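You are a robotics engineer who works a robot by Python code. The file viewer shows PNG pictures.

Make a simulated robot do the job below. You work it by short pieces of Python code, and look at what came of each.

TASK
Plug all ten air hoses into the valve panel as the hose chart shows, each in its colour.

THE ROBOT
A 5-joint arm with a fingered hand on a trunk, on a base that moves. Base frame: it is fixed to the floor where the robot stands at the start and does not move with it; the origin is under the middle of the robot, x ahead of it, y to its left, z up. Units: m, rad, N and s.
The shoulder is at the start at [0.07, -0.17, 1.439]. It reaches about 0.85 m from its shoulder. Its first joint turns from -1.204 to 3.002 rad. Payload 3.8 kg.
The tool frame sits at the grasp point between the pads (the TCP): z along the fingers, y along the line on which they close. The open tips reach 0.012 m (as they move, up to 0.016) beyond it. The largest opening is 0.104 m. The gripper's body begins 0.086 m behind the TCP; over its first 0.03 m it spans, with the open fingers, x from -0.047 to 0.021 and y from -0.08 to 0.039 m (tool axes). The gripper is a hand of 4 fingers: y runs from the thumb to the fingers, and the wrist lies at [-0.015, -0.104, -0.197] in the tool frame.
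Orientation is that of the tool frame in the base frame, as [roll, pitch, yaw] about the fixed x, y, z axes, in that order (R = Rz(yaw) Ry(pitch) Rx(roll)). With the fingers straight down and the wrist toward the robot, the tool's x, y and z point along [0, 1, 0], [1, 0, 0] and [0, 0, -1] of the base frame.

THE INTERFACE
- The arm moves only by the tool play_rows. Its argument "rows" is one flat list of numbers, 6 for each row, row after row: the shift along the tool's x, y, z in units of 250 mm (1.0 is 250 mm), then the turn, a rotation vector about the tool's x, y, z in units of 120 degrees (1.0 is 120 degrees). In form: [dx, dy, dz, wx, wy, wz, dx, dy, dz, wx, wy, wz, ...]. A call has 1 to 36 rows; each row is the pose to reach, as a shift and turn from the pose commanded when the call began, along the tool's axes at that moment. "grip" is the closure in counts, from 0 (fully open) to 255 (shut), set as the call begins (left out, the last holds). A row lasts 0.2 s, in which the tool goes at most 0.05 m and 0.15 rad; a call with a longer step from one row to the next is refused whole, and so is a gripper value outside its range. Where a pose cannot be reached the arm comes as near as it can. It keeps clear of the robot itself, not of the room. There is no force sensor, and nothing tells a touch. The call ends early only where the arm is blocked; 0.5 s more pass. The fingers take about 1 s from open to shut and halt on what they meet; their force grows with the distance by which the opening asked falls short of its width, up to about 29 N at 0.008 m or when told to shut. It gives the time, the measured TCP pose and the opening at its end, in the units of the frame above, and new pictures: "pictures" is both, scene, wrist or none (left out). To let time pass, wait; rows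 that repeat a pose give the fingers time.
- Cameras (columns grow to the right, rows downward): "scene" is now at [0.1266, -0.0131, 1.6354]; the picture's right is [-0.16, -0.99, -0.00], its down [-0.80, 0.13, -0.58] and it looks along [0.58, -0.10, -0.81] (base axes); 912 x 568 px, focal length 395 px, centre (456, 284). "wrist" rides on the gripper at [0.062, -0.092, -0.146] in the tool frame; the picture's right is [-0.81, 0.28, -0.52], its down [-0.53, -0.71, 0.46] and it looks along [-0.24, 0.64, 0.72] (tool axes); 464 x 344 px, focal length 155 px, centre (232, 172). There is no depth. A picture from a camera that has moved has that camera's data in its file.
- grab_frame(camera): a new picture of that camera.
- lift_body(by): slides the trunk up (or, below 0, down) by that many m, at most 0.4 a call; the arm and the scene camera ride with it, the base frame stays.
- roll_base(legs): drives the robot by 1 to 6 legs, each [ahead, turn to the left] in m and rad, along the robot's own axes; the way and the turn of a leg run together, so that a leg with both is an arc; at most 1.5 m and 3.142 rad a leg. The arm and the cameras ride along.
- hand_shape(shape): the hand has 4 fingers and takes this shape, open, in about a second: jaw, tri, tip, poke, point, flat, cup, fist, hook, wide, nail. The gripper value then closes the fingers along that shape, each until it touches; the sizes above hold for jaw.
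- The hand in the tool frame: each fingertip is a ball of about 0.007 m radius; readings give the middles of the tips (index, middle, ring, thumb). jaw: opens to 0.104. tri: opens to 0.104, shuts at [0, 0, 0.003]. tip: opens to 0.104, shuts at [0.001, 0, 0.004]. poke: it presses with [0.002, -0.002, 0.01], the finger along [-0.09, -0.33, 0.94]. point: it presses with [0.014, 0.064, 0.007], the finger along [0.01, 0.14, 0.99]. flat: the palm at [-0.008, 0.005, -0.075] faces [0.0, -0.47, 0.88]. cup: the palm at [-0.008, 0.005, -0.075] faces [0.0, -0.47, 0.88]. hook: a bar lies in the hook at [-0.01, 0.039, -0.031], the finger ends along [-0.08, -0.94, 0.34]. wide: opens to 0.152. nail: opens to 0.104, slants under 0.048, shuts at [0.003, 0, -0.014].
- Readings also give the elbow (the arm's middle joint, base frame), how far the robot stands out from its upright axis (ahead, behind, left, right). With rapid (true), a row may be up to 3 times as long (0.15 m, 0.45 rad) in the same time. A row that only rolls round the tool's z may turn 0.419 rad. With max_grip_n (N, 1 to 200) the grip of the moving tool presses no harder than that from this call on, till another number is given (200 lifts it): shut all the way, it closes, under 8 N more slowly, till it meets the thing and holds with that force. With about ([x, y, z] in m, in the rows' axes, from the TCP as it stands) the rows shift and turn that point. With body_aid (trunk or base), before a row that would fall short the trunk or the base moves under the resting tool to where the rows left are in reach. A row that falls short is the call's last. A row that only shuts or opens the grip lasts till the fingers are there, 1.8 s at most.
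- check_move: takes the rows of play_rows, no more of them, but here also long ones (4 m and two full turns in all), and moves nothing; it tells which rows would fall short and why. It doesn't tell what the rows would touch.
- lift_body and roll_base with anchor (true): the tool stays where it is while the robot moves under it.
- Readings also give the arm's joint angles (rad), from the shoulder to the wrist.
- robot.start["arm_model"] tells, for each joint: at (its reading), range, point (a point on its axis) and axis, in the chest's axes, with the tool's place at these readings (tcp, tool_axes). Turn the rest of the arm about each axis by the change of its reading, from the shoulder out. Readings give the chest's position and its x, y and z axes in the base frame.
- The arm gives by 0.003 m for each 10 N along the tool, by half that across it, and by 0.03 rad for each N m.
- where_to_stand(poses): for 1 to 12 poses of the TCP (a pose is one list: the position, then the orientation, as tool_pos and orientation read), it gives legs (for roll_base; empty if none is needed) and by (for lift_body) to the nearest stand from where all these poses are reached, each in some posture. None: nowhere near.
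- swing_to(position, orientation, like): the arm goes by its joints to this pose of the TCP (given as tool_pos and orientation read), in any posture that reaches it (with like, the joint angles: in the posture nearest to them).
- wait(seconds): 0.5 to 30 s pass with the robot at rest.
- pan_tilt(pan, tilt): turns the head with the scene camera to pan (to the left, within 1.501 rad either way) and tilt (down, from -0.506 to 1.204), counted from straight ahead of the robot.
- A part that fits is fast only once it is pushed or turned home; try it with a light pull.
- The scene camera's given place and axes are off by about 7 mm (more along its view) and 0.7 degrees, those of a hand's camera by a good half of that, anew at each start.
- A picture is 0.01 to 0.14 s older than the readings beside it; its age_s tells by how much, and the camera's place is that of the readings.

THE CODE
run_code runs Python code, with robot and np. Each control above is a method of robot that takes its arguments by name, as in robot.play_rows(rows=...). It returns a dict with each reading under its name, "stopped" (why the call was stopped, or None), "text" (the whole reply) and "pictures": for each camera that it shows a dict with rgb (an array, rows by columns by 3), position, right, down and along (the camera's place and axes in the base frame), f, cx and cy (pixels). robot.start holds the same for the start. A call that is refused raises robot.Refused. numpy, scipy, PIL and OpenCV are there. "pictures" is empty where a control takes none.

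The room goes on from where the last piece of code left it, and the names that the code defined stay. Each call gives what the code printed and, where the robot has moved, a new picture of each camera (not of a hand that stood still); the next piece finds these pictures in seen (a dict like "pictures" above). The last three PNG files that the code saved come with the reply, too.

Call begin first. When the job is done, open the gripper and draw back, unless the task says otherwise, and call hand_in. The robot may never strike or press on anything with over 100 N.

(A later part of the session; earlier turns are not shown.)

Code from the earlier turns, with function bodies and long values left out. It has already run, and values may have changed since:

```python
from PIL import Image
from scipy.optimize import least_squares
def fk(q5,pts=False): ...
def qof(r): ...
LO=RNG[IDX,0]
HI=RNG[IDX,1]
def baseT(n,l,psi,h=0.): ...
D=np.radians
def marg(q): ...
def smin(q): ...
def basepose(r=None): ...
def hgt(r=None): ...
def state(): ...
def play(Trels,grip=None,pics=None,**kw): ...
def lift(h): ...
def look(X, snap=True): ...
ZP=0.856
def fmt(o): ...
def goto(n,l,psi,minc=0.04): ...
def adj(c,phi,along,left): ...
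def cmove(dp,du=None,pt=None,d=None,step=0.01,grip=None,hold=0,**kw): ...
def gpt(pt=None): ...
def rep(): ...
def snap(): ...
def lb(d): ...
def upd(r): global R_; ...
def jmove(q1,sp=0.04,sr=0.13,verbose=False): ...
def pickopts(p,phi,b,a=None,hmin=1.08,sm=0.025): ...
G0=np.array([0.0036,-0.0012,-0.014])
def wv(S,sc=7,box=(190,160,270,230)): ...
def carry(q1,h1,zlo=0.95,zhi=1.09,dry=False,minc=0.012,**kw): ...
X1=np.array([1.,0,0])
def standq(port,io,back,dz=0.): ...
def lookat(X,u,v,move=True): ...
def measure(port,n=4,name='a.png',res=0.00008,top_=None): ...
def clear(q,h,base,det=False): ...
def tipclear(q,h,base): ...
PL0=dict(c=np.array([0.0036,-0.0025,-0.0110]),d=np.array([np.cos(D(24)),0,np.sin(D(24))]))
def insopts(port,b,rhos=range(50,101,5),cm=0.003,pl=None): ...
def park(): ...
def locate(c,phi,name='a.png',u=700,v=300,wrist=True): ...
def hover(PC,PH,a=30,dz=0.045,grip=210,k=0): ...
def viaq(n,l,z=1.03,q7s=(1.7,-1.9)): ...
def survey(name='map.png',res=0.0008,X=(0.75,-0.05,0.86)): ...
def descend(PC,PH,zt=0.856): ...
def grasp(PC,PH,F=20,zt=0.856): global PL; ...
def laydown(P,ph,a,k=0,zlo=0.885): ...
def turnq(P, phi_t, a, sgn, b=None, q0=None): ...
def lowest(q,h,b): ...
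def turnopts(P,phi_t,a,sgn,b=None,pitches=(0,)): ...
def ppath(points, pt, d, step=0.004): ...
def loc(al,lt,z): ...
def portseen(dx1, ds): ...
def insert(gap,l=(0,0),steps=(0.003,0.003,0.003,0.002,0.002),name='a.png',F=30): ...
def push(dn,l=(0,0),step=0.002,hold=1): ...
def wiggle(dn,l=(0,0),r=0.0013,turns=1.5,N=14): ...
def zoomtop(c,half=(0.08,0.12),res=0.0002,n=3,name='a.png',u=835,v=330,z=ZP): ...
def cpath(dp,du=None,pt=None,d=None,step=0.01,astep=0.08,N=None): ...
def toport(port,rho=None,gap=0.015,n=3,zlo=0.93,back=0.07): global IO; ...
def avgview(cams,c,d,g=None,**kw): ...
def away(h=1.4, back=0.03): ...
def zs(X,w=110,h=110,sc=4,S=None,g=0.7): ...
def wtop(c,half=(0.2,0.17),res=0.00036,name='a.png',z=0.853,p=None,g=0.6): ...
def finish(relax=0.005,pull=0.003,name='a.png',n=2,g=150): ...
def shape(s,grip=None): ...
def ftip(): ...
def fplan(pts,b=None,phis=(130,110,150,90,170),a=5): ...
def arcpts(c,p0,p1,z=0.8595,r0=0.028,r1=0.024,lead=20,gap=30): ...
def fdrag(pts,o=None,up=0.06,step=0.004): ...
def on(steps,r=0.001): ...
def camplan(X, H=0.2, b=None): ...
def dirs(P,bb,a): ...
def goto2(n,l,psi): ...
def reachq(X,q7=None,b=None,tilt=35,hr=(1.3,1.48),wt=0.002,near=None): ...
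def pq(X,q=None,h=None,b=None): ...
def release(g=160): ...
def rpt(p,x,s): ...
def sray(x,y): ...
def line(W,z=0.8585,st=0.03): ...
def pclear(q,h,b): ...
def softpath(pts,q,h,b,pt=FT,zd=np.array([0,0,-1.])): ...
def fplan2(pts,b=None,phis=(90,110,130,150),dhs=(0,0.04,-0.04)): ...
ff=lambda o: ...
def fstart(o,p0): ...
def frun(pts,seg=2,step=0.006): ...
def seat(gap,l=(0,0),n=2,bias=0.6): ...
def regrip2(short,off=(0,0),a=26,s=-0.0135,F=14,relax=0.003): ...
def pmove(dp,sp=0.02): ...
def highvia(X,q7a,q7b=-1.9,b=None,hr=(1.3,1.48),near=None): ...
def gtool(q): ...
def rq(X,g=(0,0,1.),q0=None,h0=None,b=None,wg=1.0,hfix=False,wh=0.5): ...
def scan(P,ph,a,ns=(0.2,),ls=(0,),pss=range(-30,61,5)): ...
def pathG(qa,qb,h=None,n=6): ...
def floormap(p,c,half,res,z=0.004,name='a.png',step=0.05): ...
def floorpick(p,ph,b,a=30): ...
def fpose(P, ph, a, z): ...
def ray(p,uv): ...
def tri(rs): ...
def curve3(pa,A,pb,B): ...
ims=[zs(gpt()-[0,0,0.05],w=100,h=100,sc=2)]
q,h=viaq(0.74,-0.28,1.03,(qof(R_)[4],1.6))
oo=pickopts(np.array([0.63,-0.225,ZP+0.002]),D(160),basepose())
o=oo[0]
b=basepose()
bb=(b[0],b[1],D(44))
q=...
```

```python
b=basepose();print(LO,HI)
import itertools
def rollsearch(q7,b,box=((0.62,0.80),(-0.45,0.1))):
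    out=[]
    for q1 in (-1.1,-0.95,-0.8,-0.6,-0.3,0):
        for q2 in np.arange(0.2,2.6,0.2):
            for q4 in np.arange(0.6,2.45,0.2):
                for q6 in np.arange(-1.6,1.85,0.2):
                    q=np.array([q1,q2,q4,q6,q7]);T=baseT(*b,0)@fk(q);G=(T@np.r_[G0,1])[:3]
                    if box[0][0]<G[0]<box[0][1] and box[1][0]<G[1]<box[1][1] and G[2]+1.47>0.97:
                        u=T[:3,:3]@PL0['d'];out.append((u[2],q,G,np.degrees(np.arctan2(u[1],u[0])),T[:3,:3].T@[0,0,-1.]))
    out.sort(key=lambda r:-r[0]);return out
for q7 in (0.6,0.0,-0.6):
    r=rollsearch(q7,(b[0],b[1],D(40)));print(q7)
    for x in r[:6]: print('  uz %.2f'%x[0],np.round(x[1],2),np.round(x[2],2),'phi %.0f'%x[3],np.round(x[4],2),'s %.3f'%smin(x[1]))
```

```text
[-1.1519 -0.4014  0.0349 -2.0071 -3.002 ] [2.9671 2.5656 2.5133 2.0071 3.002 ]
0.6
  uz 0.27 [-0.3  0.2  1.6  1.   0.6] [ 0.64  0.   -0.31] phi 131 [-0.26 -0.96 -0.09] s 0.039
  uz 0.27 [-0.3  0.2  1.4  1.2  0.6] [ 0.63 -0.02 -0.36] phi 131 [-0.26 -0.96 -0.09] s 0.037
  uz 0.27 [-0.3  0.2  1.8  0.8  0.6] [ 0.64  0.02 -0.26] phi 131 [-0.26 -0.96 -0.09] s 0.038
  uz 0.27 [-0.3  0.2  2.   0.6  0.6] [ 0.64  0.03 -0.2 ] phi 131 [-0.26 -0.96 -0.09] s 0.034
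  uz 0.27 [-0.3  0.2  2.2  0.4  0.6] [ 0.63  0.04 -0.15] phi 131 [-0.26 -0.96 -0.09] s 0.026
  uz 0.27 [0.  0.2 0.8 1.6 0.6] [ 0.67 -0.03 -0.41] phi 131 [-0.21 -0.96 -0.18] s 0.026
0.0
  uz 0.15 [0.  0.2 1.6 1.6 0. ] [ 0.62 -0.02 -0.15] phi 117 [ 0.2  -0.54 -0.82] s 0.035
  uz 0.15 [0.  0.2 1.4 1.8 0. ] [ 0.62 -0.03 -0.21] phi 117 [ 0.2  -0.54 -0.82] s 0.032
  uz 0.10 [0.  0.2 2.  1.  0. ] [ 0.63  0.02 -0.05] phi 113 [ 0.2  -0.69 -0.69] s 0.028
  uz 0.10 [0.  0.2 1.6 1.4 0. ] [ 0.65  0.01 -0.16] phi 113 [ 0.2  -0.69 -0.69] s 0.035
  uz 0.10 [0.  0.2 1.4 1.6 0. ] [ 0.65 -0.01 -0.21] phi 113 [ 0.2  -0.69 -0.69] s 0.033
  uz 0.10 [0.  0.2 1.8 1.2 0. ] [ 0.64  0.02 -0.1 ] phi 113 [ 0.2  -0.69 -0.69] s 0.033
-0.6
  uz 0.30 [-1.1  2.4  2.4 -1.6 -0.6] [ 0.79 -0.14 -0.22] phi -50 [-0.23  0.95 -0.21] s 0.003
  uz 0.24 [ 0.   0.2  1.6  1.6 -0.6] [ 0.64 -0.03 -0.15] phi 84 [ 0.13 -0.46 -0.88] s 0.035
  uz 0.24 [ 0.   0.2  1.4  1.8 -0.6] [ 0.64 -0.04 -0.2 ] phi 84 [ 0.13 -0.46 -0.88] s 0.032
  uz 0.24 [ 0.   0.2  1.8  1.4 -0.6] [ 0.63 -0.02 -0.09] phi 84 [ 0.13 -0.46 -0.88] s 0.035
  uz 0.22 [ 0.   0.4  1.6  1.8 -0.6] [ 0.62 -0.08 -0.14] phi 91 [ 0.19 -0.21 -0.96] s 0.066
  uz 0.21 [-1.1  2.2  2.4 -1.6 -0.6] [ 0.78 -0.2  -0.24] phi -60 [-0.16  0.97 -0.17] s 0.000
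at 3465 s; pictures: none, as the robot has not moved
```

```python
def rollpath(X,q0,b=None,h=1.47,q7s=(1.2,0.8,0.4,0,-0.4,-0.8,-1.2,-1.6),uz=-0.15,wp=8,verbose=True):
    b=b or basepose();X=np.array(X);out=[];qp=np.array(q0,float)
    for q7 in q7s:
        def f(x):
            q=np.r_[x,q7];T=baseT(*b,h)@fk(q);G=(T@np.r_[G0,1])[:3];u=T[:3,:3]@PL0['d']
            return np.r_[(G-X)*[wp,wp,wp*0.3],3*max(0,uz-u[2]),0.35*(x-qp[:4]),15*max(0,0.1-marg(q)),20*max(0,0.05-smin(q)),40*max(0,0.04-min(clear(q,h,b),tipclear(q,h,b)))]
        s=least_squares(f,qp[:4]);qp=np.r_[s.x,q7];T=baseT(*b,h)@fk(qp);u=T[:3,:3]@PL0['d'];out.append(qp)
        if verbose: print(np.round(qp,2),np.round((T@np.r_[G0,1])[:3],3),'uz %.2f phi %.0f'%(u[2],np.degrees(np.arctan2(u[1],u[0]))),np.round(T[:3,:3].T@[0,0,-1.],2),'s %.3f'%smin(qp))
    return out
b=basepose()
_=rollpath((0.76,-0.27,1.08),[-1.0,1.9,1.8,0.4,1.6],b=(b[0],b[1],D(33)))
print()
_=rollpath((0.76,-0.27,1.08),[-1.0,1.9,1.8,0.4,1.6],b=(b[0],b[1],D(33)),uz=-0.35,wp=5)
```

```text
[-1.05  2.1   1.41  0.91  1.2 ] [ 0.747 -0.272  1.13 ] uz -0.19 phi -170 [-0.23  0.05  0.97] s 0.101
[-1.05  2.22  1.24  1.44  0.8 ] [ 0.743 -0.268  1.203] uz -0.22 phi -142 [-0.19 -0.19  0.96] s 0.086
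[-1.06  2.31  1.24  1.83  0.4 ] [ 0.702 -0.253  1.264] uz -0.35 phi -122 [ 0.   -0.5   0.87] s 0.053
[-1.07  2.38  1.26  1.87  0.  ] [ 0.7   -0.228  1.269] uz -0.63 phi -112 [ 0.33 -0.48  0.81] s 0.043
[-1.06  2.14  2.15 -0.85 -0.4 ] [ 0.797 -0.251  1.132] uz -0.28 phi -67 [0.19 0.95 0.25] s 0.046
[-1.05  1.97  2.18 -0.82 -0.8 ] [ 0.766 -0.266  1.113] uz -0.17 phi -57 [0.05 0.95 0.3 ] s 0.047
[-1.05  1.88  2.16 -0.75 -1.2 ] [ 0.76 -0.27  1.1 ] uz -0.04 phi -42 [-0.1   0.94  0.34] s 0.051
[-1.05  1.83  2.12 -0.72 -1.6 ] [ 0.76  -0.27   1.093] uz 0.10 phi -25 [-0.28  0.88  0.38] s 0.053

[-0.98  1.92  1.59  0.52  1.2 ] [ 0.751 -0.271  1.096] uz -0.36 phi 175 [-0.05  0.02  1.  ] s 0.106
[-1.05  2.1   1.44  0.94  0.8 ] [ 0.744 -0.269  1.126] uz -0.38 phi -152 [-0.03 -0.03  1.  ] s 0.101
[-1.05  2.29  1.24  1.62  0.4 ] [ 0.729 -0.25   1.229] uz -0.43 phi -124 [ 0.05 -0.33  0.94] s 0.075
[-1.06  2.47  1.29  1.77  0.  ] [ 0.708 -0.201  1.262] uz -0.63 phi -104 [ 0.3  -0.4   0.87] s 0.044
[-1.06  2.47  1.29  1.77 -0.4 ] [ 0.711 -0.188  1.261] uz -0.86 phi -92 [ 0.6  -0.25  0.76] s 0.045
[-1.05  2.06  1.81 -0.08 -0.8 ] [ 0.818 -0.25   1.088] uz -0.41 phi -46 [0.23 0.84 0.48] s 0.104
[-1.05  1.84  1.9  -0.16 -1.2 ] [ 0.767 -0.266  1.065] uz -0.35 phi -35 [0.19 0.88 0.44] s 0.098
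[-1.05  1.79  1.9  -0.17 -1.6 ] [ 0.761 -0.268  1.063] uz -0.18 phi -18 [0.02 0.91 0.41] s 0.098
at 3465 s; pictures: none, as the robot has not moved
```

```python
PC=np.array([0.6645,-0.131,ZP]);PH=89;b=basepose();scan(PC,PH,30,ns=(b[0],),ls=(b[1],),pss=range(25,66,5));scan(PC,95,30,ns=(b[0],),ls=(b[1],),pss=range(25,66,5))
locate(PC,PH,u=500,v=330)
```

```text
n 0.20 l -0.13 []
n 0.20 l -0.13 [(40, 0.2, 0.029)]
at 3466 s; pictures: scene, wrist, a.png
```

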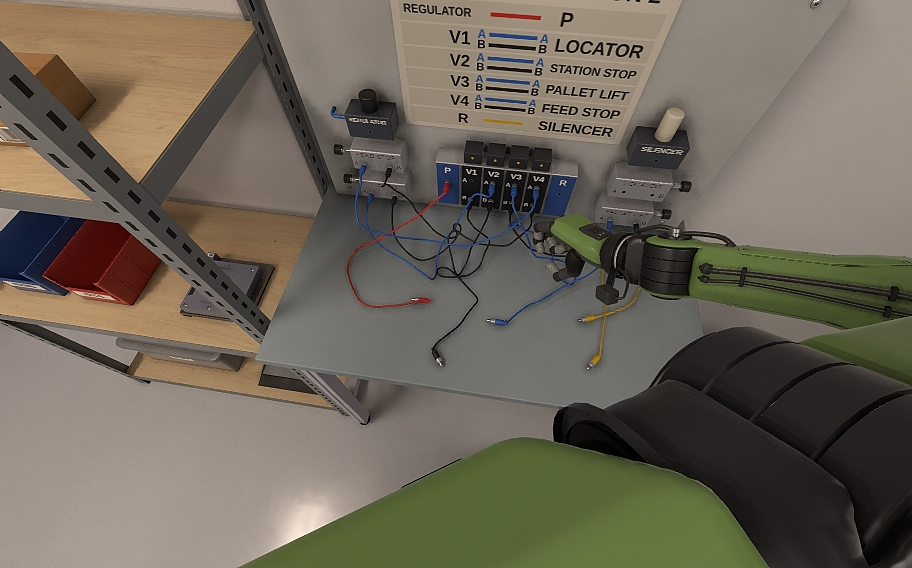

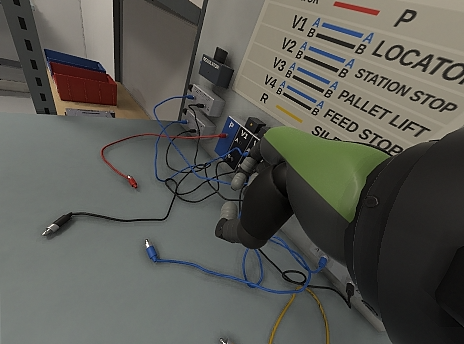

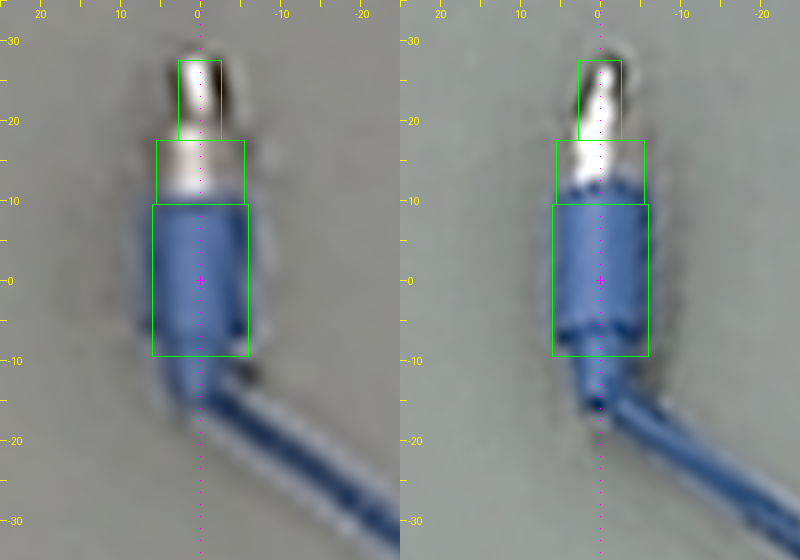

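```python
PC=adj(PC,PH,1.5,0.3);b=basepose()
for d in (0.04,0.08,0.12):
    n_=b[0]-d*np.cos(b[2]);l_=b[1]-d*np.sin(b[2]);scan(PC,PH,30,ns=(n_,),ls=(l_,),pss=range(20,66,5))
for d in (0.05,0.1):
    scan(PC,PH,30,ns=(b[0]-d,),ls=(b[1],),pss=range(10,66,5))
```

```text
n 0.16 l -0.16 [(40, 0.09, 0.035)]
n 0.13 l -0.18 [(40, 0.17, 0.049), (45, 0.22, 0.036)]
n 0.10 l -0.20 [(45, 0.19, 0.05), (50, 0.36, 0.036)]
n 0.15 l -0.13 [(30, 0.1, 0.058), (35, 0.14, 0.048), (40, 0.21, 0.035)]
n 0.10 l -0.13 [(35, 0.23, 0.062), (40, 0.35, 0.051), (45, 0.41, 0.038)]
at 3466 s; pictures: none, as the robot has not moved
```

```python
upd(robot.roll_base(legs=[[-0.09,0]]));b=basepose();goto2(b[0],b[1],41);hover(PC,PH,30,dz=0.05);rep();locate(PC,PH,u=700,v=300)
```

```text
t=3469 base n 0.120 l -0.183 psi 41.1 h 1.419 q [-0.702  1.309  2.103 -0.305  1.41 ] tcp [ 0.6335 -0.1561  1.0383] w 0.0183 out [0.45, 0.272, 0.309, 0.572]
q=[-0.81  1.96  2.3  -0.85  2.83] h=1.151 c=0.044 m=0.168 s=0.05
G [ 0.6642 -0.1264  0.9096] phi 89.1 pitch 0.0 ytilt 0.3 h 1.201 w 0.0183 tips [ 0.0031  0.016  -0.0141  0.0019 -0.0171 -0.0153] tipz [0.9095 0.9098]
at 3476 s; pictures: scene, wrist, a.png
```

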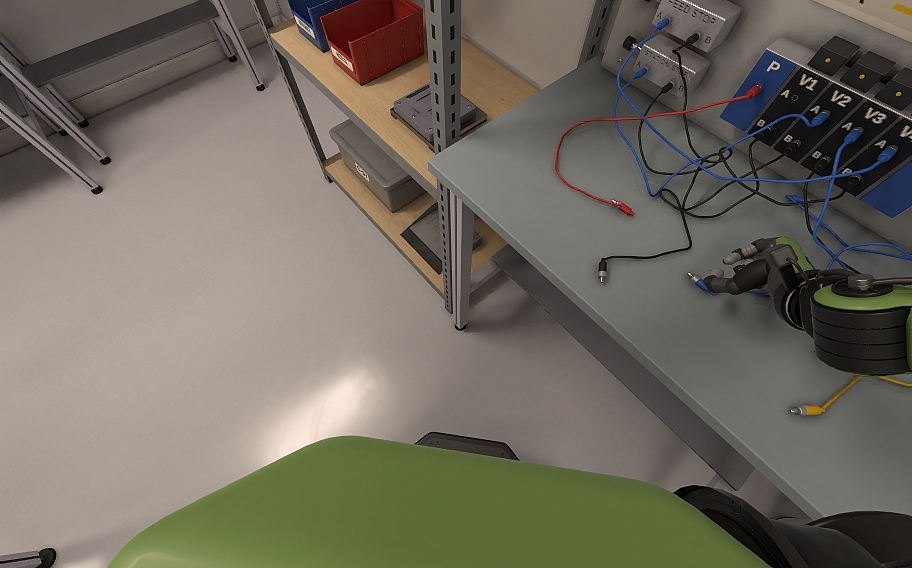

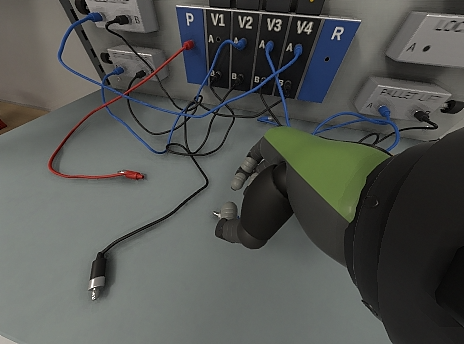

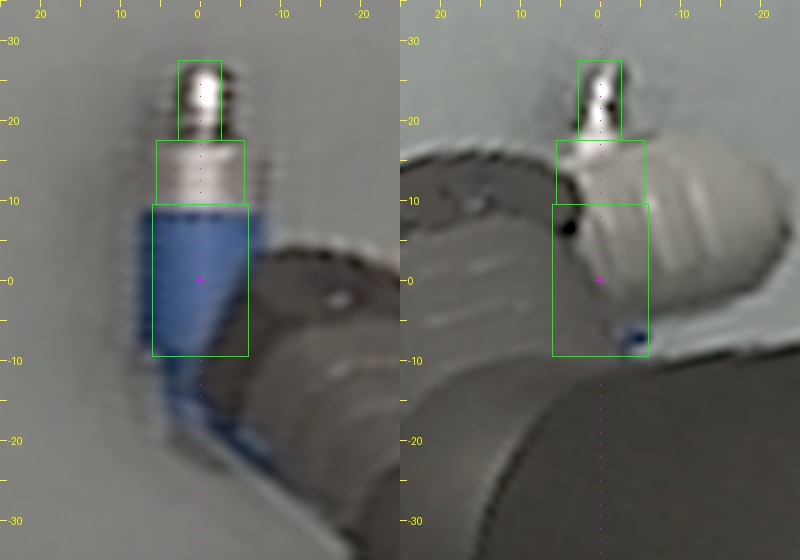

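```python
P=adj(PC,PH,-2,0);ok=grasp(P,PH,F=20,zt=0.8552);print(ok)
if ok:
    lb(0.16);b=basepose();goto(b[0],b[1],31);upd(robot.roll_base(legs=[[0.09,0]]));state();lift(1.47)
    q0=np.array([-0.93,1.8,1.5,0.8,1.6]);h0=hgt();W=[]
    for X in [(0.72,-0.27,1.17),(0.72,-0.28,1.24),(0.71,-0.28,1.31)]:
        q0,h0=rq(X,g=(-0.45,0,1),q0=q0,h0=h0,wg=0.3,hfix=True);W.append(q0)
    q0=np.array([-0.5,2.2,1.3,1.8,1.5])
    for X in [(0.70,-0.27,1.43),(0.70,-0.26,1.49),(0.70,-0.25,1.53)]:
        q0,h0=rq(X,g=(-0.45,-0.2,1),q0=q0,h0=h0,wg=0.3,hfix=True);W.append(q0)
    QQ=[qof(R_)]+W;cm=[min(clear(a+(c-a)*t,h0,basepose()) for t in np.linspace(0,1,6)) for a,c in zip(QQ,QQ[1:])];print(cm);print(pathG(qof(R_),W[0]))
    lookat((0.83,-0.22,0.9),650,330)
```

```text
G [ 0.6637 -0.1309  0.857 ] phi 89.0 pitch 0.0 ytilt 0.3 h 1.151 w 0.0192 tips [ 0.0031  0.016  -0.0141  0.0026 -0.0158 -0.0158] tipz [0.8569 0.858 ]
G [ 0.6629 -0.1309  0.8573] phi 89.0 pitch 0.0 ytilt 0.3 h 1.151 w 0.0103 tips [ 0.0033  0.0108 -0.0128  0.0029 -0.0127 -0.0151] tipz [0.8562 0.8579]
G [ 0.6637 -0.1309  0.8877] phi 89.0 pitch 0.0 ytilt 0.2 h 1.181 w 0.0061 tips [ 0.0037  0.0087 -0.0126  0.0035 -0.012  -0.0156] tipz [0.8866 0.889 ]
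True
t=3486 base n 0.121 l -0.181 psi 31.1 h 1.343 q [-0.806  1.929  2.307 -0.85   2.803] tcp [ 0.6672 -0.2228  1.0333] w 0.0061 out [0.481, 0.272, 0.309, 0.566]
t=3488 base n 0.195 l -0.137 psi 31.2 h 1.343 q [-0.808  1.93   2.307 -0.85   2.803] tcp [ 0.7403 -0.176   1.034 ] w 0.0061 out [0.479, 0.272, 0.309, 0.566]
rq [-0.87  1.89  1.49  0.97  1.6 ] h 1.47 [ 0.72 -0.27  1.17] g [-0.48 -0.09  0.87] s 0.105 m 0.28 phi 164
rq [-0.81  1.95  1.36  1.33  1.6 ] h 1.47 [ 0.72 -0.28  1.24] g [-0.55 -0.17  0.82] s 0.086 m 0.34 phi 175
rq [-0.68  1.96  1.33  1.56  1.68] h 1.47 [ 0.71 -0.28  1.31] g [-0.62 -0.26  0.74] s 0.053 m 0.45 phi -178
rq [-0.49  2.17  1.33  1.87  1.33] h 1.47 [ 0.7   -0.269  1.431] g [-0.31 -0.37  0.87] s 0.046 m 0.14 phi -149
rq [-0.35  2.25  1.32  1.87  1.5 ] h 1.47 [ 0.7  -0.26  1.49] g [-0.32 -0.26  0.91] s 0.089 m 0.14 phi -152
rq [-0.29  2.34  1.3   1.87  1.59] h 1.47 [ 0.7  -0.25  1.53] g [-0.32 -0.15  0.94] s 0.113 m 0.14 phi -153
[0.1279285449689253, 0.09093128048076475, 0.07745337425118808, 0.06627395461025945, 0.09789734007784372, 0.16503551022356822]
[[ 0.74  -0.179  1.175]
 [ 0.742 -0.179  1.15 ]
 [ 0.74  -0.189  1.137]
 [ 0.735 -0.208  1.137]
 [ 0.728 -0.236  1.148]
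 [ 0.72  -0.27   1.17 ]]
at 3492 s; pictures: scene, wrist, a.png
```

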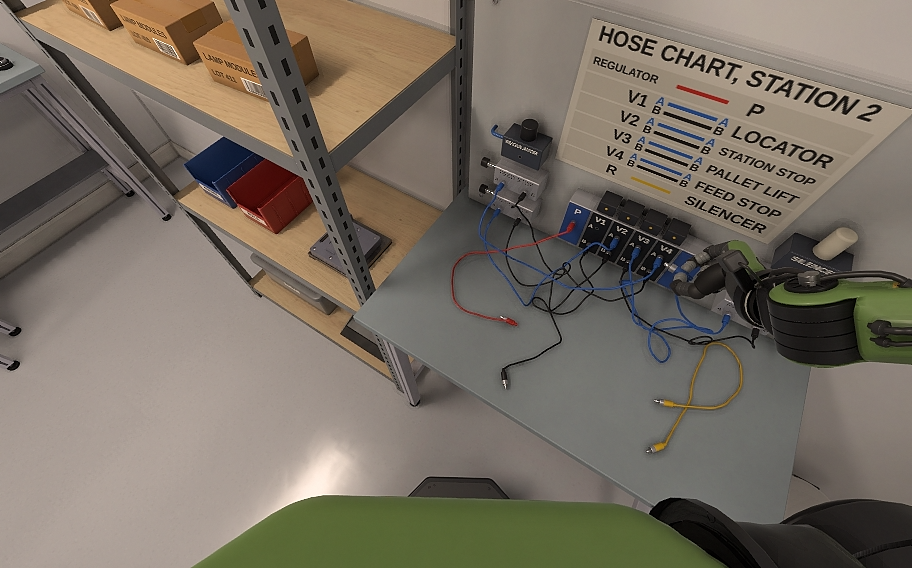

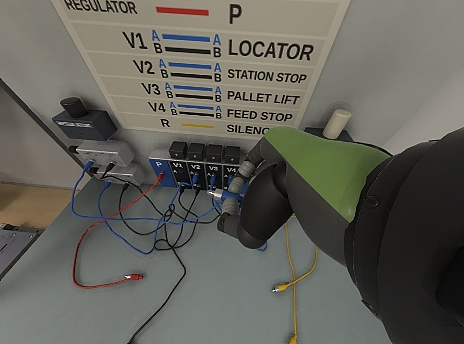

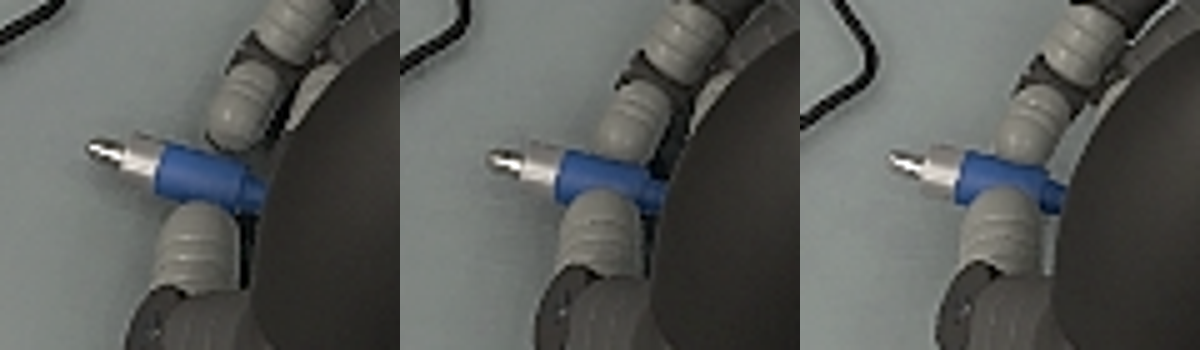

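```python
ims=[]
for q in W:
    ok=jmove(q,sp=0.015,sr=0.08);print(ok,R_['width'],gpt());ims.append(zs((0.83,-0.22,0.89),w=80,h=70,sc=2))
    if not ok or R_['width']<0.005: break
Image.fromarray(np.vstack([np.hstack(ims[:3]),np.hstack(ims[-3:])])).save('a.png')
```

```text
True 0.006 [ 0.7194 -0.2718  1.1685]
True 0.006 [ 0.7216 -0.2814  1.242 ]
True 0.0054 [ 0.7086 -0.2798  1.311 ]
True 0.0052 [ 0.6991 -0.2704  1.4319]
True 0.0056 [ 0.7012 -0.2622  1.4943]
True 0.0053 [ 0.7007 -0.2509  1.531 ]
at 3505 s; pictures: scene, wrist, a.png
```

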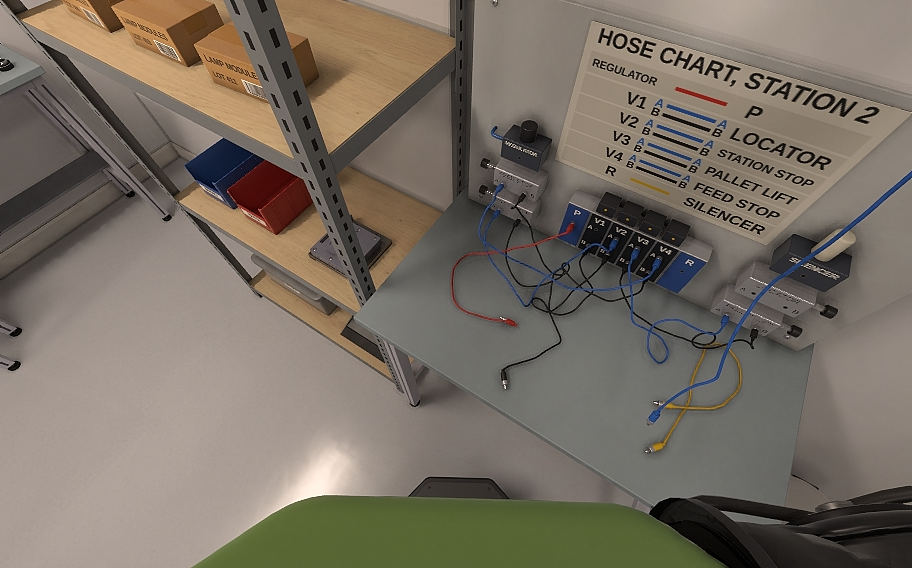

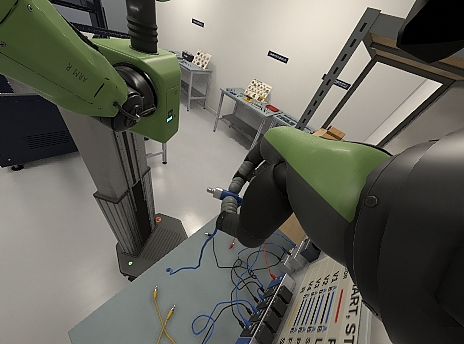

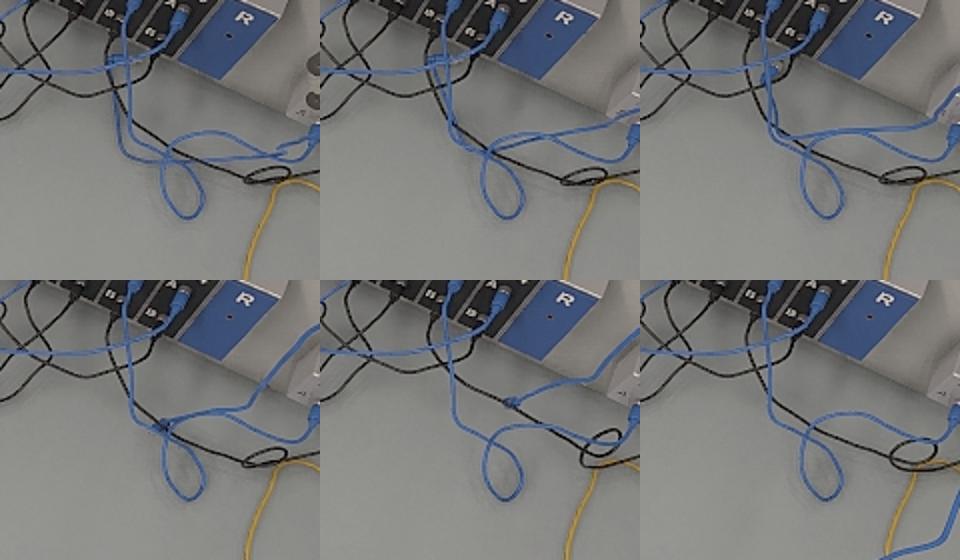

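```python
b=basepose();goto(b[0],b[1],43);upd(robot.wait(seconds=2));W=[];q0=qof(R_);h0=hgt()
for X in [(0.63,-0.135,1.47),(0.625,-0.135,1.425),(0.665,-0.165,1.395),(0.70,-0.19,1.34),(0.72,-0.22,1.25),(0.72,-0.24,1.15)]:
    q0,h0=rq(X,g=(-0.45,-0.15,1),q0=q0,h0=h0,wg=0.3,hfix=True);W.append(q0)
QQ=[qof(R_)]+W;cm=[min(clear(a+(c-a)*t,h0,basepose()) for t in np.linspace(0,1,6)) for a,c in zip(QQ,QQ[1:])];assert min(cm)>0.03
lookat((0.70,-0.18,0.9),650,330);ims=[]
for i,q in enumerate(W):
    ok=jmove(q,sp=0.015,sr=0.08);print(ok,R_['width'],gpt())
    if i==0: upd(robot.wait(seconds=3))
    ims.append(zs((0.68,-0.17,0.88),w=80,h=80,sc=2))
    if not ok or R_['width']<0.003: break
Image.fromarray(np.vstack([np.hstack(ims[:3]),np.hstack(ims[-3:])])).save('a.png')
```

```text
t=3511 base n 0.196 l -0.136 psi 42.6 h 1.473 q [-0.297  2.339  1.295  1.868  1.587] tcp [ 0.7098 -0.1484  1.5187] w 0.0054 out [0.492, 0.272, 0.309, 0.545]
rq [-0.35  2.35  1.67  1.77  1.53] h 1.47 [ 0.63  -0.135  1.47 ] g [-0.5  -0.23  0.84] s 0.083 m 0.21 phi -129
rq [-0.47  2.31  1.71  1.73  1.42] h 1.47 [ 0.625 -0.135  1.425] g [-0.51 -0.32  0.8 ] s 0.054 m 0.25 phi -127
rq [-0.59  2.19  1.52  1.87  1.13] h 1.47 [ 0.665 -0.163  1.397] g [-0.3  -0.52  0.8 ] s 0.032 m 0.14 phi -126
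rq [-0.46  1.69  1.39  1.69  1.62] h 1.47 [ 0.7  -0.19  1.34] g [-0.48 -0.61  0.63] s 0.050 m 0.32 phi -162
rq [-0.77  1.76  1.28  1.55  1.52] h 1.47 [ 0.72 -0.22  1.25] g [-0.58 -0.38  0.72] s 0.092 m 0.38 phi -172
rq [-0.96  1.74  1.32  1.21  1.4 ] h 1.47 [ 0.72 -0.24  1.15] g [-0.51 -0.2   0.84] s 0.111 m 0.20 phi 178
True 0.0062 [ 0.6318 -0.1361  1.4691]
True 0.0062 [ 0.6254 -0.1349  1.4216]
True 0.0062 [ 0.6645 -0.1646  1.3937]
True 0.0062 [ 0.7006 -0.1898  1.3359]
True 0.006 [ 0.721  -0.2229  1.2485]
True 0.006 [ 0.7202 -0.2398  1.1489]
at 3530 s; pictures: scene, wrist, a.png
```

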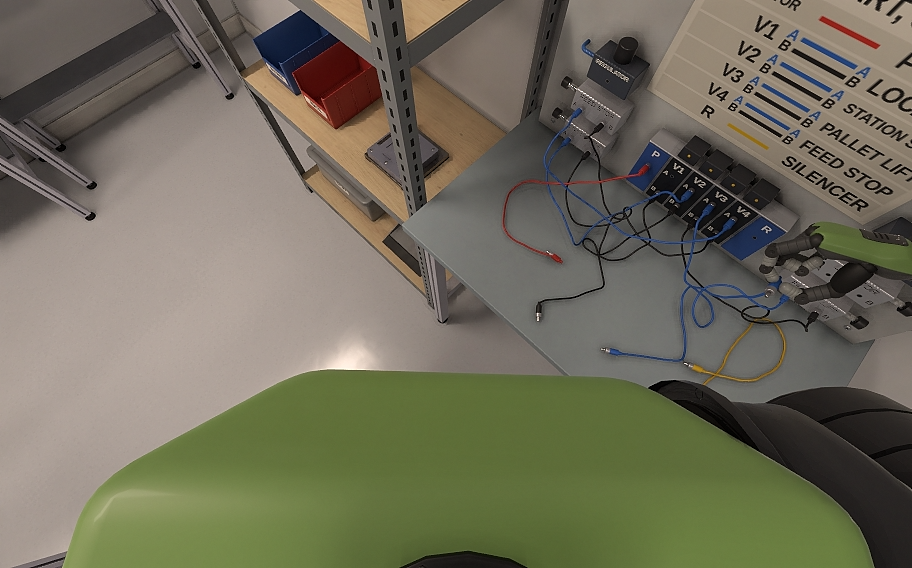

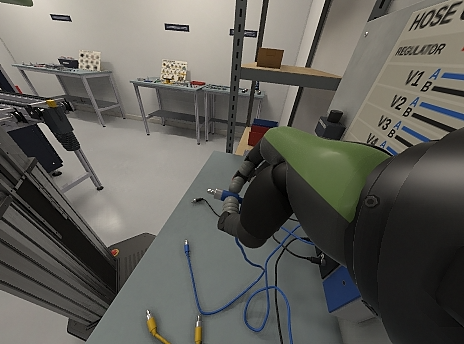

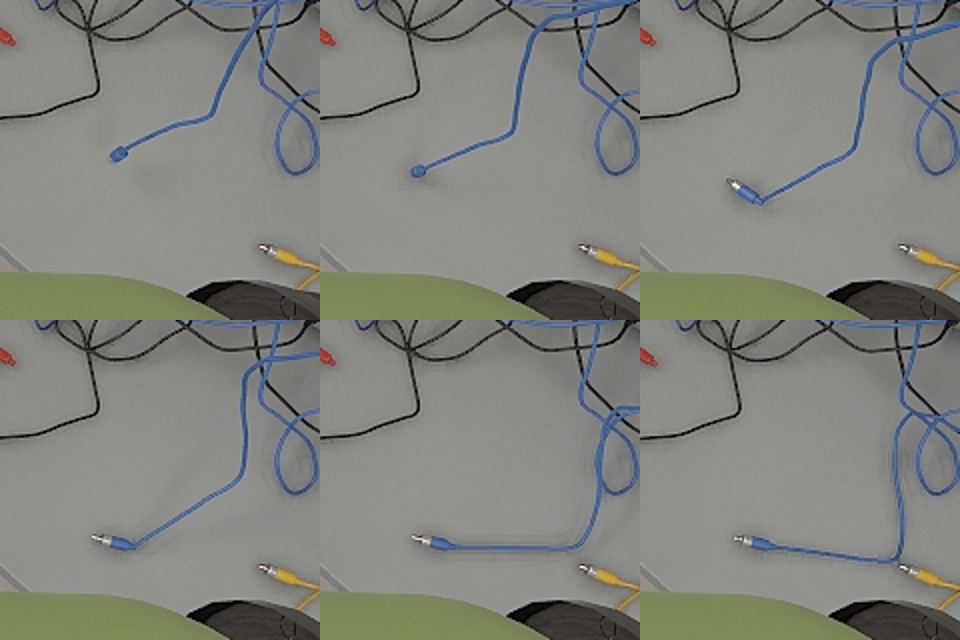

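```python
def wchk(tag=''):
    print(tag,'w',R_['width'],np.round(gpt(),3),np.array(R_['fingertips'])[[0,3]].ravel());assert R_['width']>=0.0049,'shallow'
b=basepose();goto(b[0],b[1],33,minc=0.03);wchk('turn')
q,h=viaq(0.78,-0.32,1.08,(qof(R_)[4],-1.9));q[4]=qof(R_)[4]
assert carry(q,h,zlo=1.0,zhi=1.2,sp=0.025,sr=0.1);wchk('via');lookat((0.8,-0.3,0.97),650,300);ims=[]
for q7 in (0.0,-1.0,-1.9):
    q[4]=q7;assert jmove(q,sp=0.025,sr=0.12);wchk(q7);ims.append(zs(gpt()-[0,0,0.05],w=100,h=100,sc=2))
I=insopts('LA',basepose(),rhos=[80]);IO=I[0];print(fmt(IO));qs=standq('LA',IO,0.06,0.0)
assert carry(qs,IO['h']+0.04,zlo=1.03,zhi=1.15,sp=0.025,sr=0.1,minc=0.008);wchk('standoff');ims.append(zs(gpt()-[0,0,0.05],w=100,h=100,sc=2))
Image.fromarray(np.vstack([np.hstack(ims[:2]),np.hstack(ims[2:])])).save('b.png')
```

```text
t=3532 base n 0.196 l -0.137 psi 33.1 h 1.474 q [-0.955  1.737  1.321  1.204  1.4  ] tcp [ 0.6927 -0.3217  1.1354] w 0.006 out [0.389, 0.272, 0.309, 0.659]
turn w 0.006 [ 0.696 -0.327  1.149] [ 0.0044  0.008  -0.0142  0.0029 -0.0115 -0.0152]
via [-1.05  1.9   1.6   0.2   0.  ] h 1.47 [ 0.8058 -0.3109  1.0698] tilt 28
via w 0.0057 [ 0.772 -0.314  1.061] [ 0.0028  0.0087 -0.013   0.0027 -0.0118 -0.0149]
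0.0 w 0.0054 [ 0.814 -0.331  1.066] [ 0.0049  0.009  -0.0124  0.003  -0.0104 -0.0153]
-1.0 w 0.0054 [ 0.832 -0.31   1.08 ] [ 0.0049  0.009  -0.0124  0.003  -0.0104 -0.0153]
-1.9 w 0.0054 [ 0.822 -0.282  1.09 ] [ 0.0049  0.009  -0.0124  0.003  -0.0104 -0.0153]
rho=80 q=[-0.81  1.74  1.22  0.7  -1.88] h=1.295 c=0.023 fc=0.037 vis=8.914 m=0.342 s=0.092
standoff w 0.0032 [ 0.855 -0.347  1.049] [ 0.0044  0.0087 -0.0127  0.0018 -0.0124 -0.015 ]
Traceback (most recent call last):
  File "code447", line 9, in <module>
    assert carry(qs,IO['h']+0.04,zlo=1.03,zhi=1.15,sp=0.025,sr=0.1,minc=0.008);wchk('standoff');ims.append(zs(gpt()-[0,0,0.05],w=100,h=100,sc=2))
                                                                               ~~~~^^^^^^^^^^^^
  File "code447", line 2, in wchk
    print(tag,'w',R_['width'],np.round(gpt(),3),np.array(R_['fingertips'])[[0,3]].ravel());assert R_['width']>=0.0049,'shallow'
                                                                                                  ^^^^^^^^^^^^^^^^^^^
AssertionError: shallow
at 3549 s; pictures: scene, wrist
```

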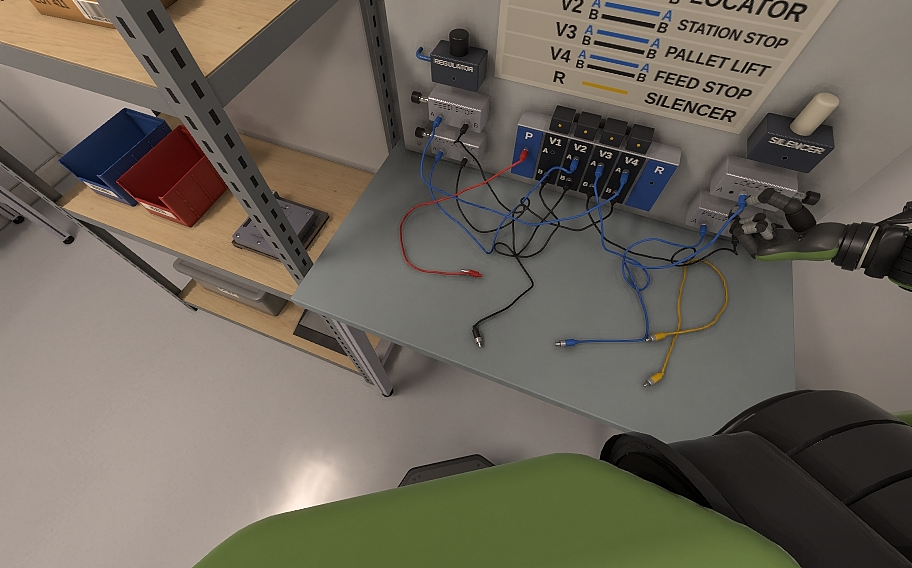

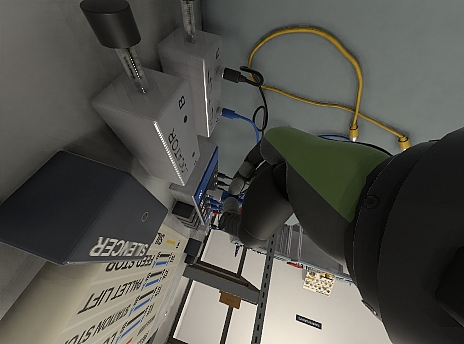

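```python
play([np.eye(4)],grip=255,max_grip_n=7);rep();S=snap()
im=measure('LA',2,top_=0.04)
Image.fromarray(np.hstack([wv(S,7,(190,160,270,240))])).save('b.png')
```

```text
G [ 0.8541 -0.3471  1.0486] phi 6.0 pitch 1.3 ytilt -78.3 h 1.334 w 0.0046 tips [ 0.0035  0.0089 -0.0124  0.0018 -0.0124 -0.015 ] tipz [1.039  1.0595]
tip gap 32.1 mm; port at x1 34.8 x2 -20.5; dir [ 1.      0.0002 -0.0001] e [-0.3306 -0.9438] [-0.864   0.5035] reg shift [ 1.   0.4 -0.7] w 0.0038
at 3552 s; pictures: scene, wrist, a.png, b.png
```

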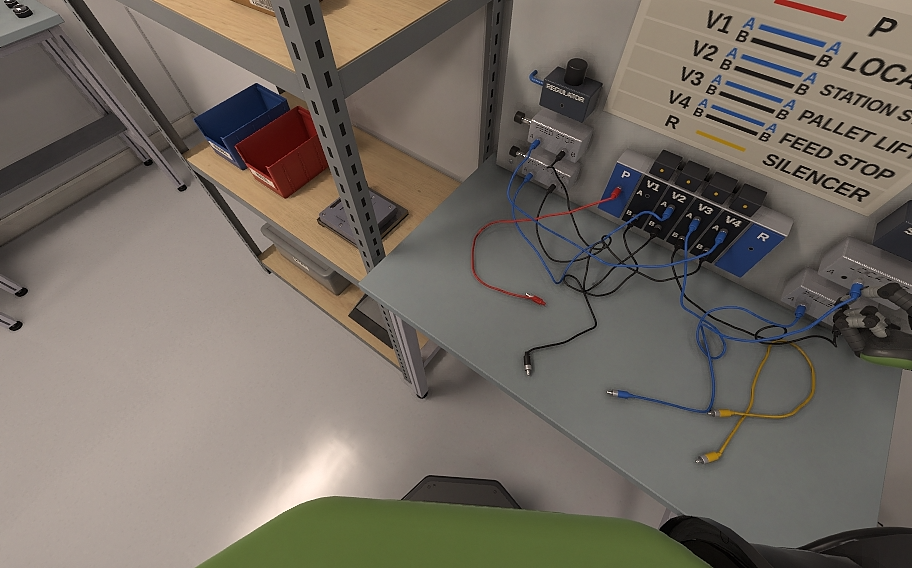

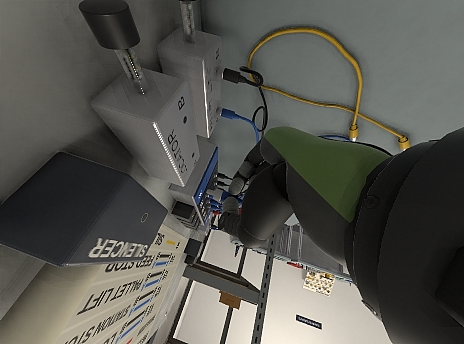

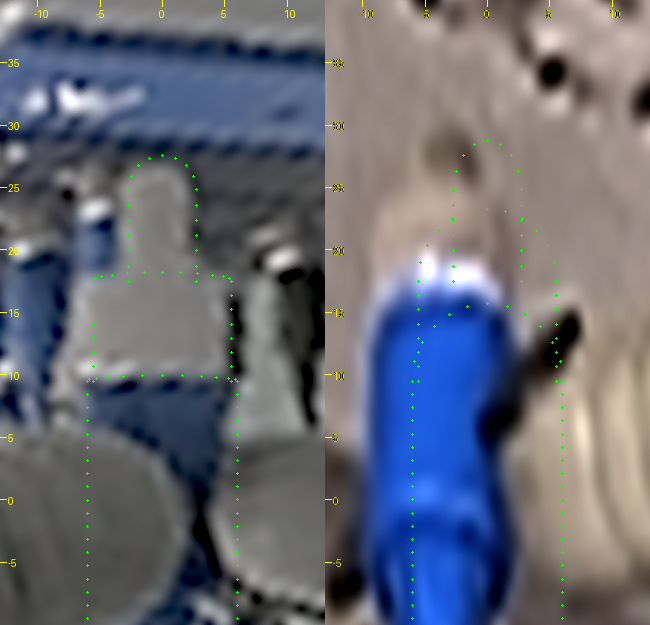

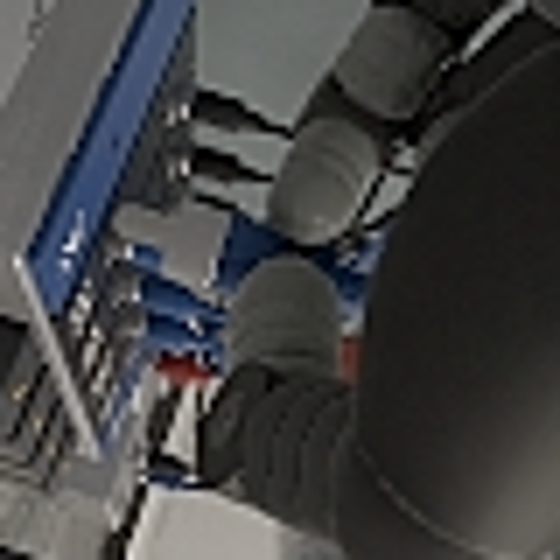

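```python
q,h=viaq(0.745,-0.21,0.96,(qof(R_)[4],1.6));q[4]=qof(R_)[4]
assert carry(q,h,zlo=0.93,zhi=1.1,sp=0.04,sr=0.13);print(R_['width'],gpt());q[4]=1.6;assert jmove(q,sp=0.04,sr=0.14);print(R_['width'],gpt())
if R_['width']>0.001: laydown((0.725,-0.18),150,30)
else: play([np.eye(4)],grip=210)
lb(0.05);lookat((0.72,-0.2,0.86),650,330);Image.fromarray(zs((0.72,-0.2,0.87),w=110,h=110,sc=3)).save('a.png')
```

```text
via [-1.05  2.1   1.9   0.    0.  ] h 1.35 [ 0.7402 -0.2112  0.96  ] tilt 26
NOTE: ["out of reach, approached as far as the arm can: row 4 (row 4: the arm can't take that pose from this posture; short by 0.013 m and 0.035 rad)"]
jmove off: at [-0.857  1.799  1.585  0.417 -1.941] wanted [-1.05   2.1    1.9    0.    -1.944] dh 0.000
0.0041 [ 0.75   -0.1802  0.9767]
0.0041 [ 0.7059 -0.2203  0.9504]
G [ 0.7268 -0.1811  0.8605] phi 150.0 pitch -0.4 ytilt -0.0 h 1.148 w 0.0001 tips [ 0.0052  0.0039 -0.0148  0.0032 -0.007  -0.0156] tipz [0.8619 0.8616]
at 3572 s; pictures: scene, wrist, a.png
```

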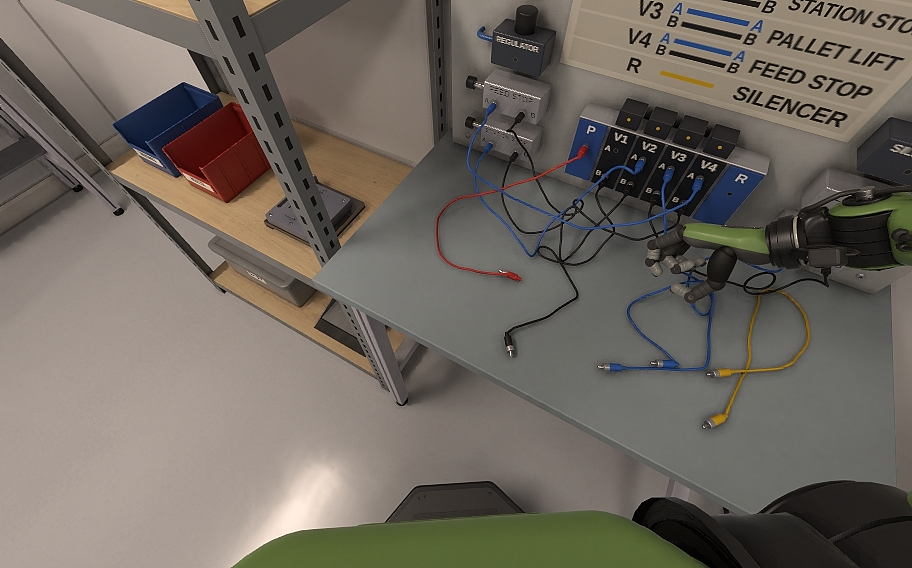

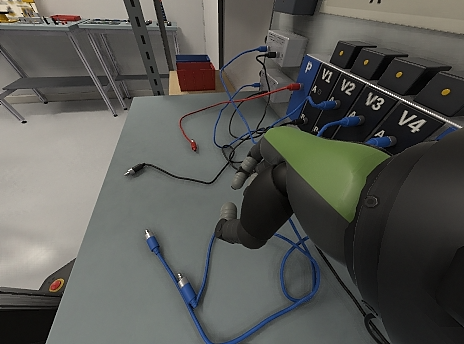

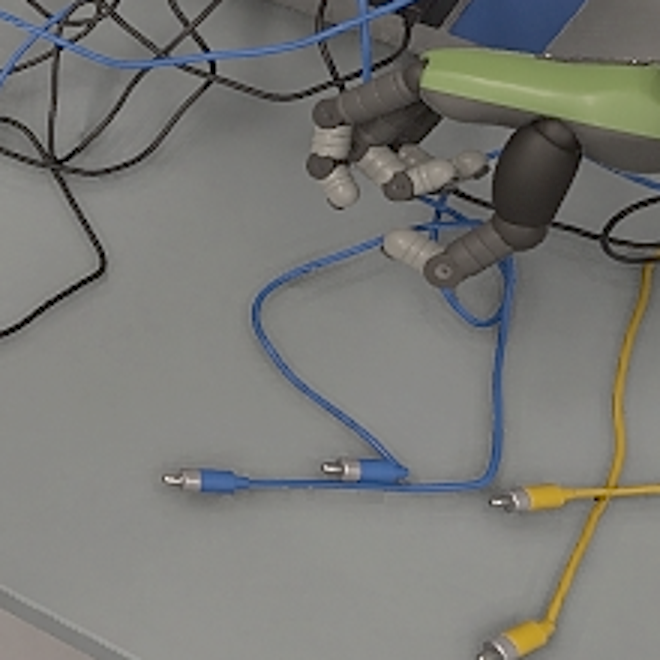

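```python
PC=np.array([0.625,-0.172,ZP]);PH=115;b=basepose();scan(PC,PH,30,ns=(b[0],),ls=(b[1],),pss=range(25,56,4))
locate(PC,PH,u=650,v=330)
```

```text
n 0.20 l -0.14 [(25, 0.13, 0.07), (29, 0.2, 0.072), (33, 0.28, 0.074), (37, 0.26, 0.075), (41, 0.25, 0.076), (45, 0.26, 0.075), (49, 0.28, 0.072), (53, 0.31, 0.066)]
at 3573 s; pictures: scene, wrist, a.png
```

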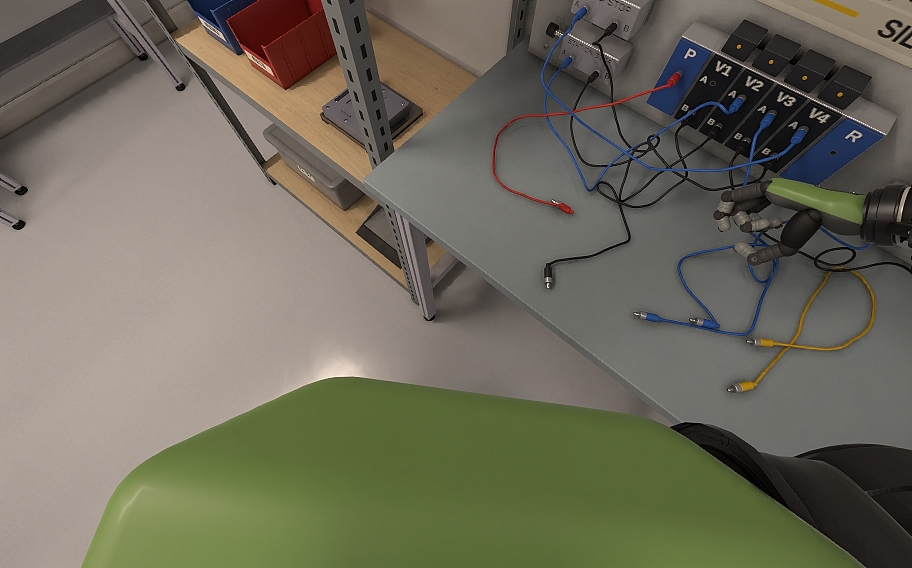

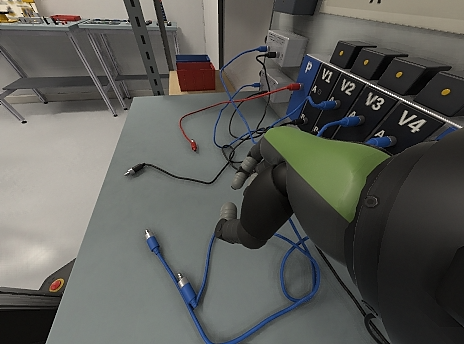

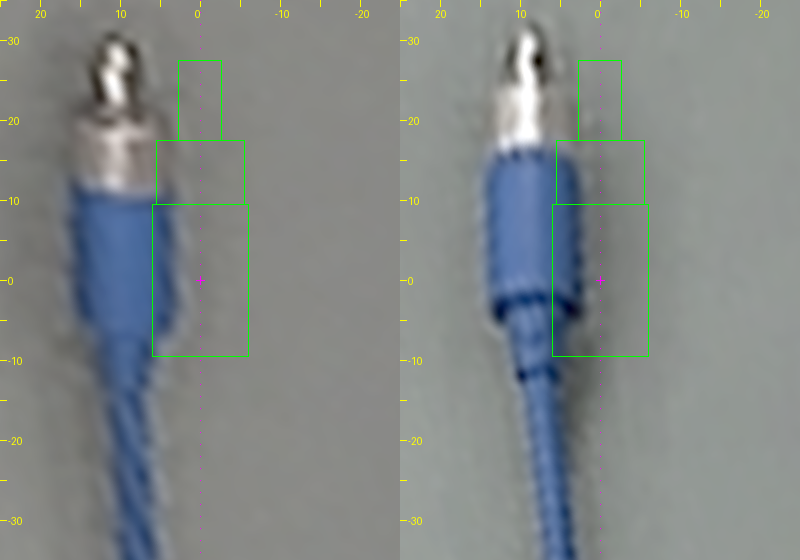

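```python
PC=adj(PC,115,4,9);PH=117;hover(PC,PH,30,dz=0.03);ok=grasp(adj(PC,PH,-1,0),PH,F=10,zt=0.855);t0=R_['clock']
import shutil;shutil.copy('a.png','b.png')
def quickto(port,via,rho,gap=0.010,z=1.05,n=3):
    global IO
    q,h=viaq(via[0],via[1],z,(qof(R_)[4],-1.9));q[4]=qof(R_)[4]
    lift(min(1.484,hgt()+0.97-gpt()[2]))
    assert carry(q,h,zlo=0.95,zhi=1.14,sp=0.04,sr=0.13);wchk('via')
    q[4]=-1.9;assert jmove(q,sp=0.04,sr=0.14);wchk('rolled')
    toport(port,rho,gap=gap,n=n,zlo=1.0,back=0.055);print(clear(qof(R_),hgt(),basepose(),True),qof(R_))
if ok: quickto('LA',(0.78,-0.31),82);print('held',R_['clock']-t0)
```

```text
q=[-0.88  1.4   2.24 -0.32  1.81] h=1.236 c=0.044 m=0.268 s=0.076
NOTE: ["out of reach, approached as far as the arm can: row 2 (row 2: the arm can't take that pose from this posture; short by 0.033 m and 0.122 rad)"]
jmove off: at [-0.798  1.838  1.838  0.396  1.915] wanted [-0.8838  1.4023  2.2397 -0.3236  1.8112] dh 0.000
G [ 0.6147 -0.1723  0.8581] phi 116.9 pitch 0.1 ytilt 0.3 h 1.238 w 0.0204 tips [ 0.0042  0.0172 -0.0137  0.003  -0.0171 -0.0159] tipz [0.8583 0.8594]
G [ 0.6145 -0.1715  0.8567] phi 117.0 pitch 0.1 ytilt 0.3 h 1.238 w 0.0111 tips [ 0.0044  0.0111 -0.0137  0.0039 -0.0134 -0.0155] tipz [0.8569 0.8581]
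G [ 0.6144 -0.174   0.8857] phi 116.9 pitch 0.1 ytilt 0.2 h 1.268 w 0.0072 tips [ 0.0026  0.0106 -0.0138  0.0023 -0.0131 -0.0147] tipz [0.8851 0.8856]
via [-1.05  1.8   1.7   0.    0.  ] h 1.47 [ 0.7814 -0.3237  1.05  ] tilt 29
via w 0.0073 [ 0.744 -0.312  1.039] [ 0.0034  0.0102 -0.0139  0.0024 -0.0134 -0.0149]
rolled w 0.0076 [ 0.803 -0.299  1.065] [ 0.0034  0.0102 -0.0139  0.0024 -0.0134 -0.0149]
rho=80 q=[-0.81  1.74  1.23  0.69 -1.88] h=1.296 c=0.023 fc=0.037 vis=8.919 m=0.342 s=0.093
rho 89
tip gap 9.6 mm; port at x1 -0.5 x2 -0.0; dir [ 1.      0.0079 -0.0003] e [-0.5235 -0.852 ] [-0.8634  0.5044] reg shift [ 0.4 -0.2  2.2] w 0.0068
(0.0442, 'rcyl', 7) [-0.728  1.6    1.232  0.787 -1.922]
held 24.699999999999818
at 3610 s; pictures: scene, wrist, b.png, a.png
```

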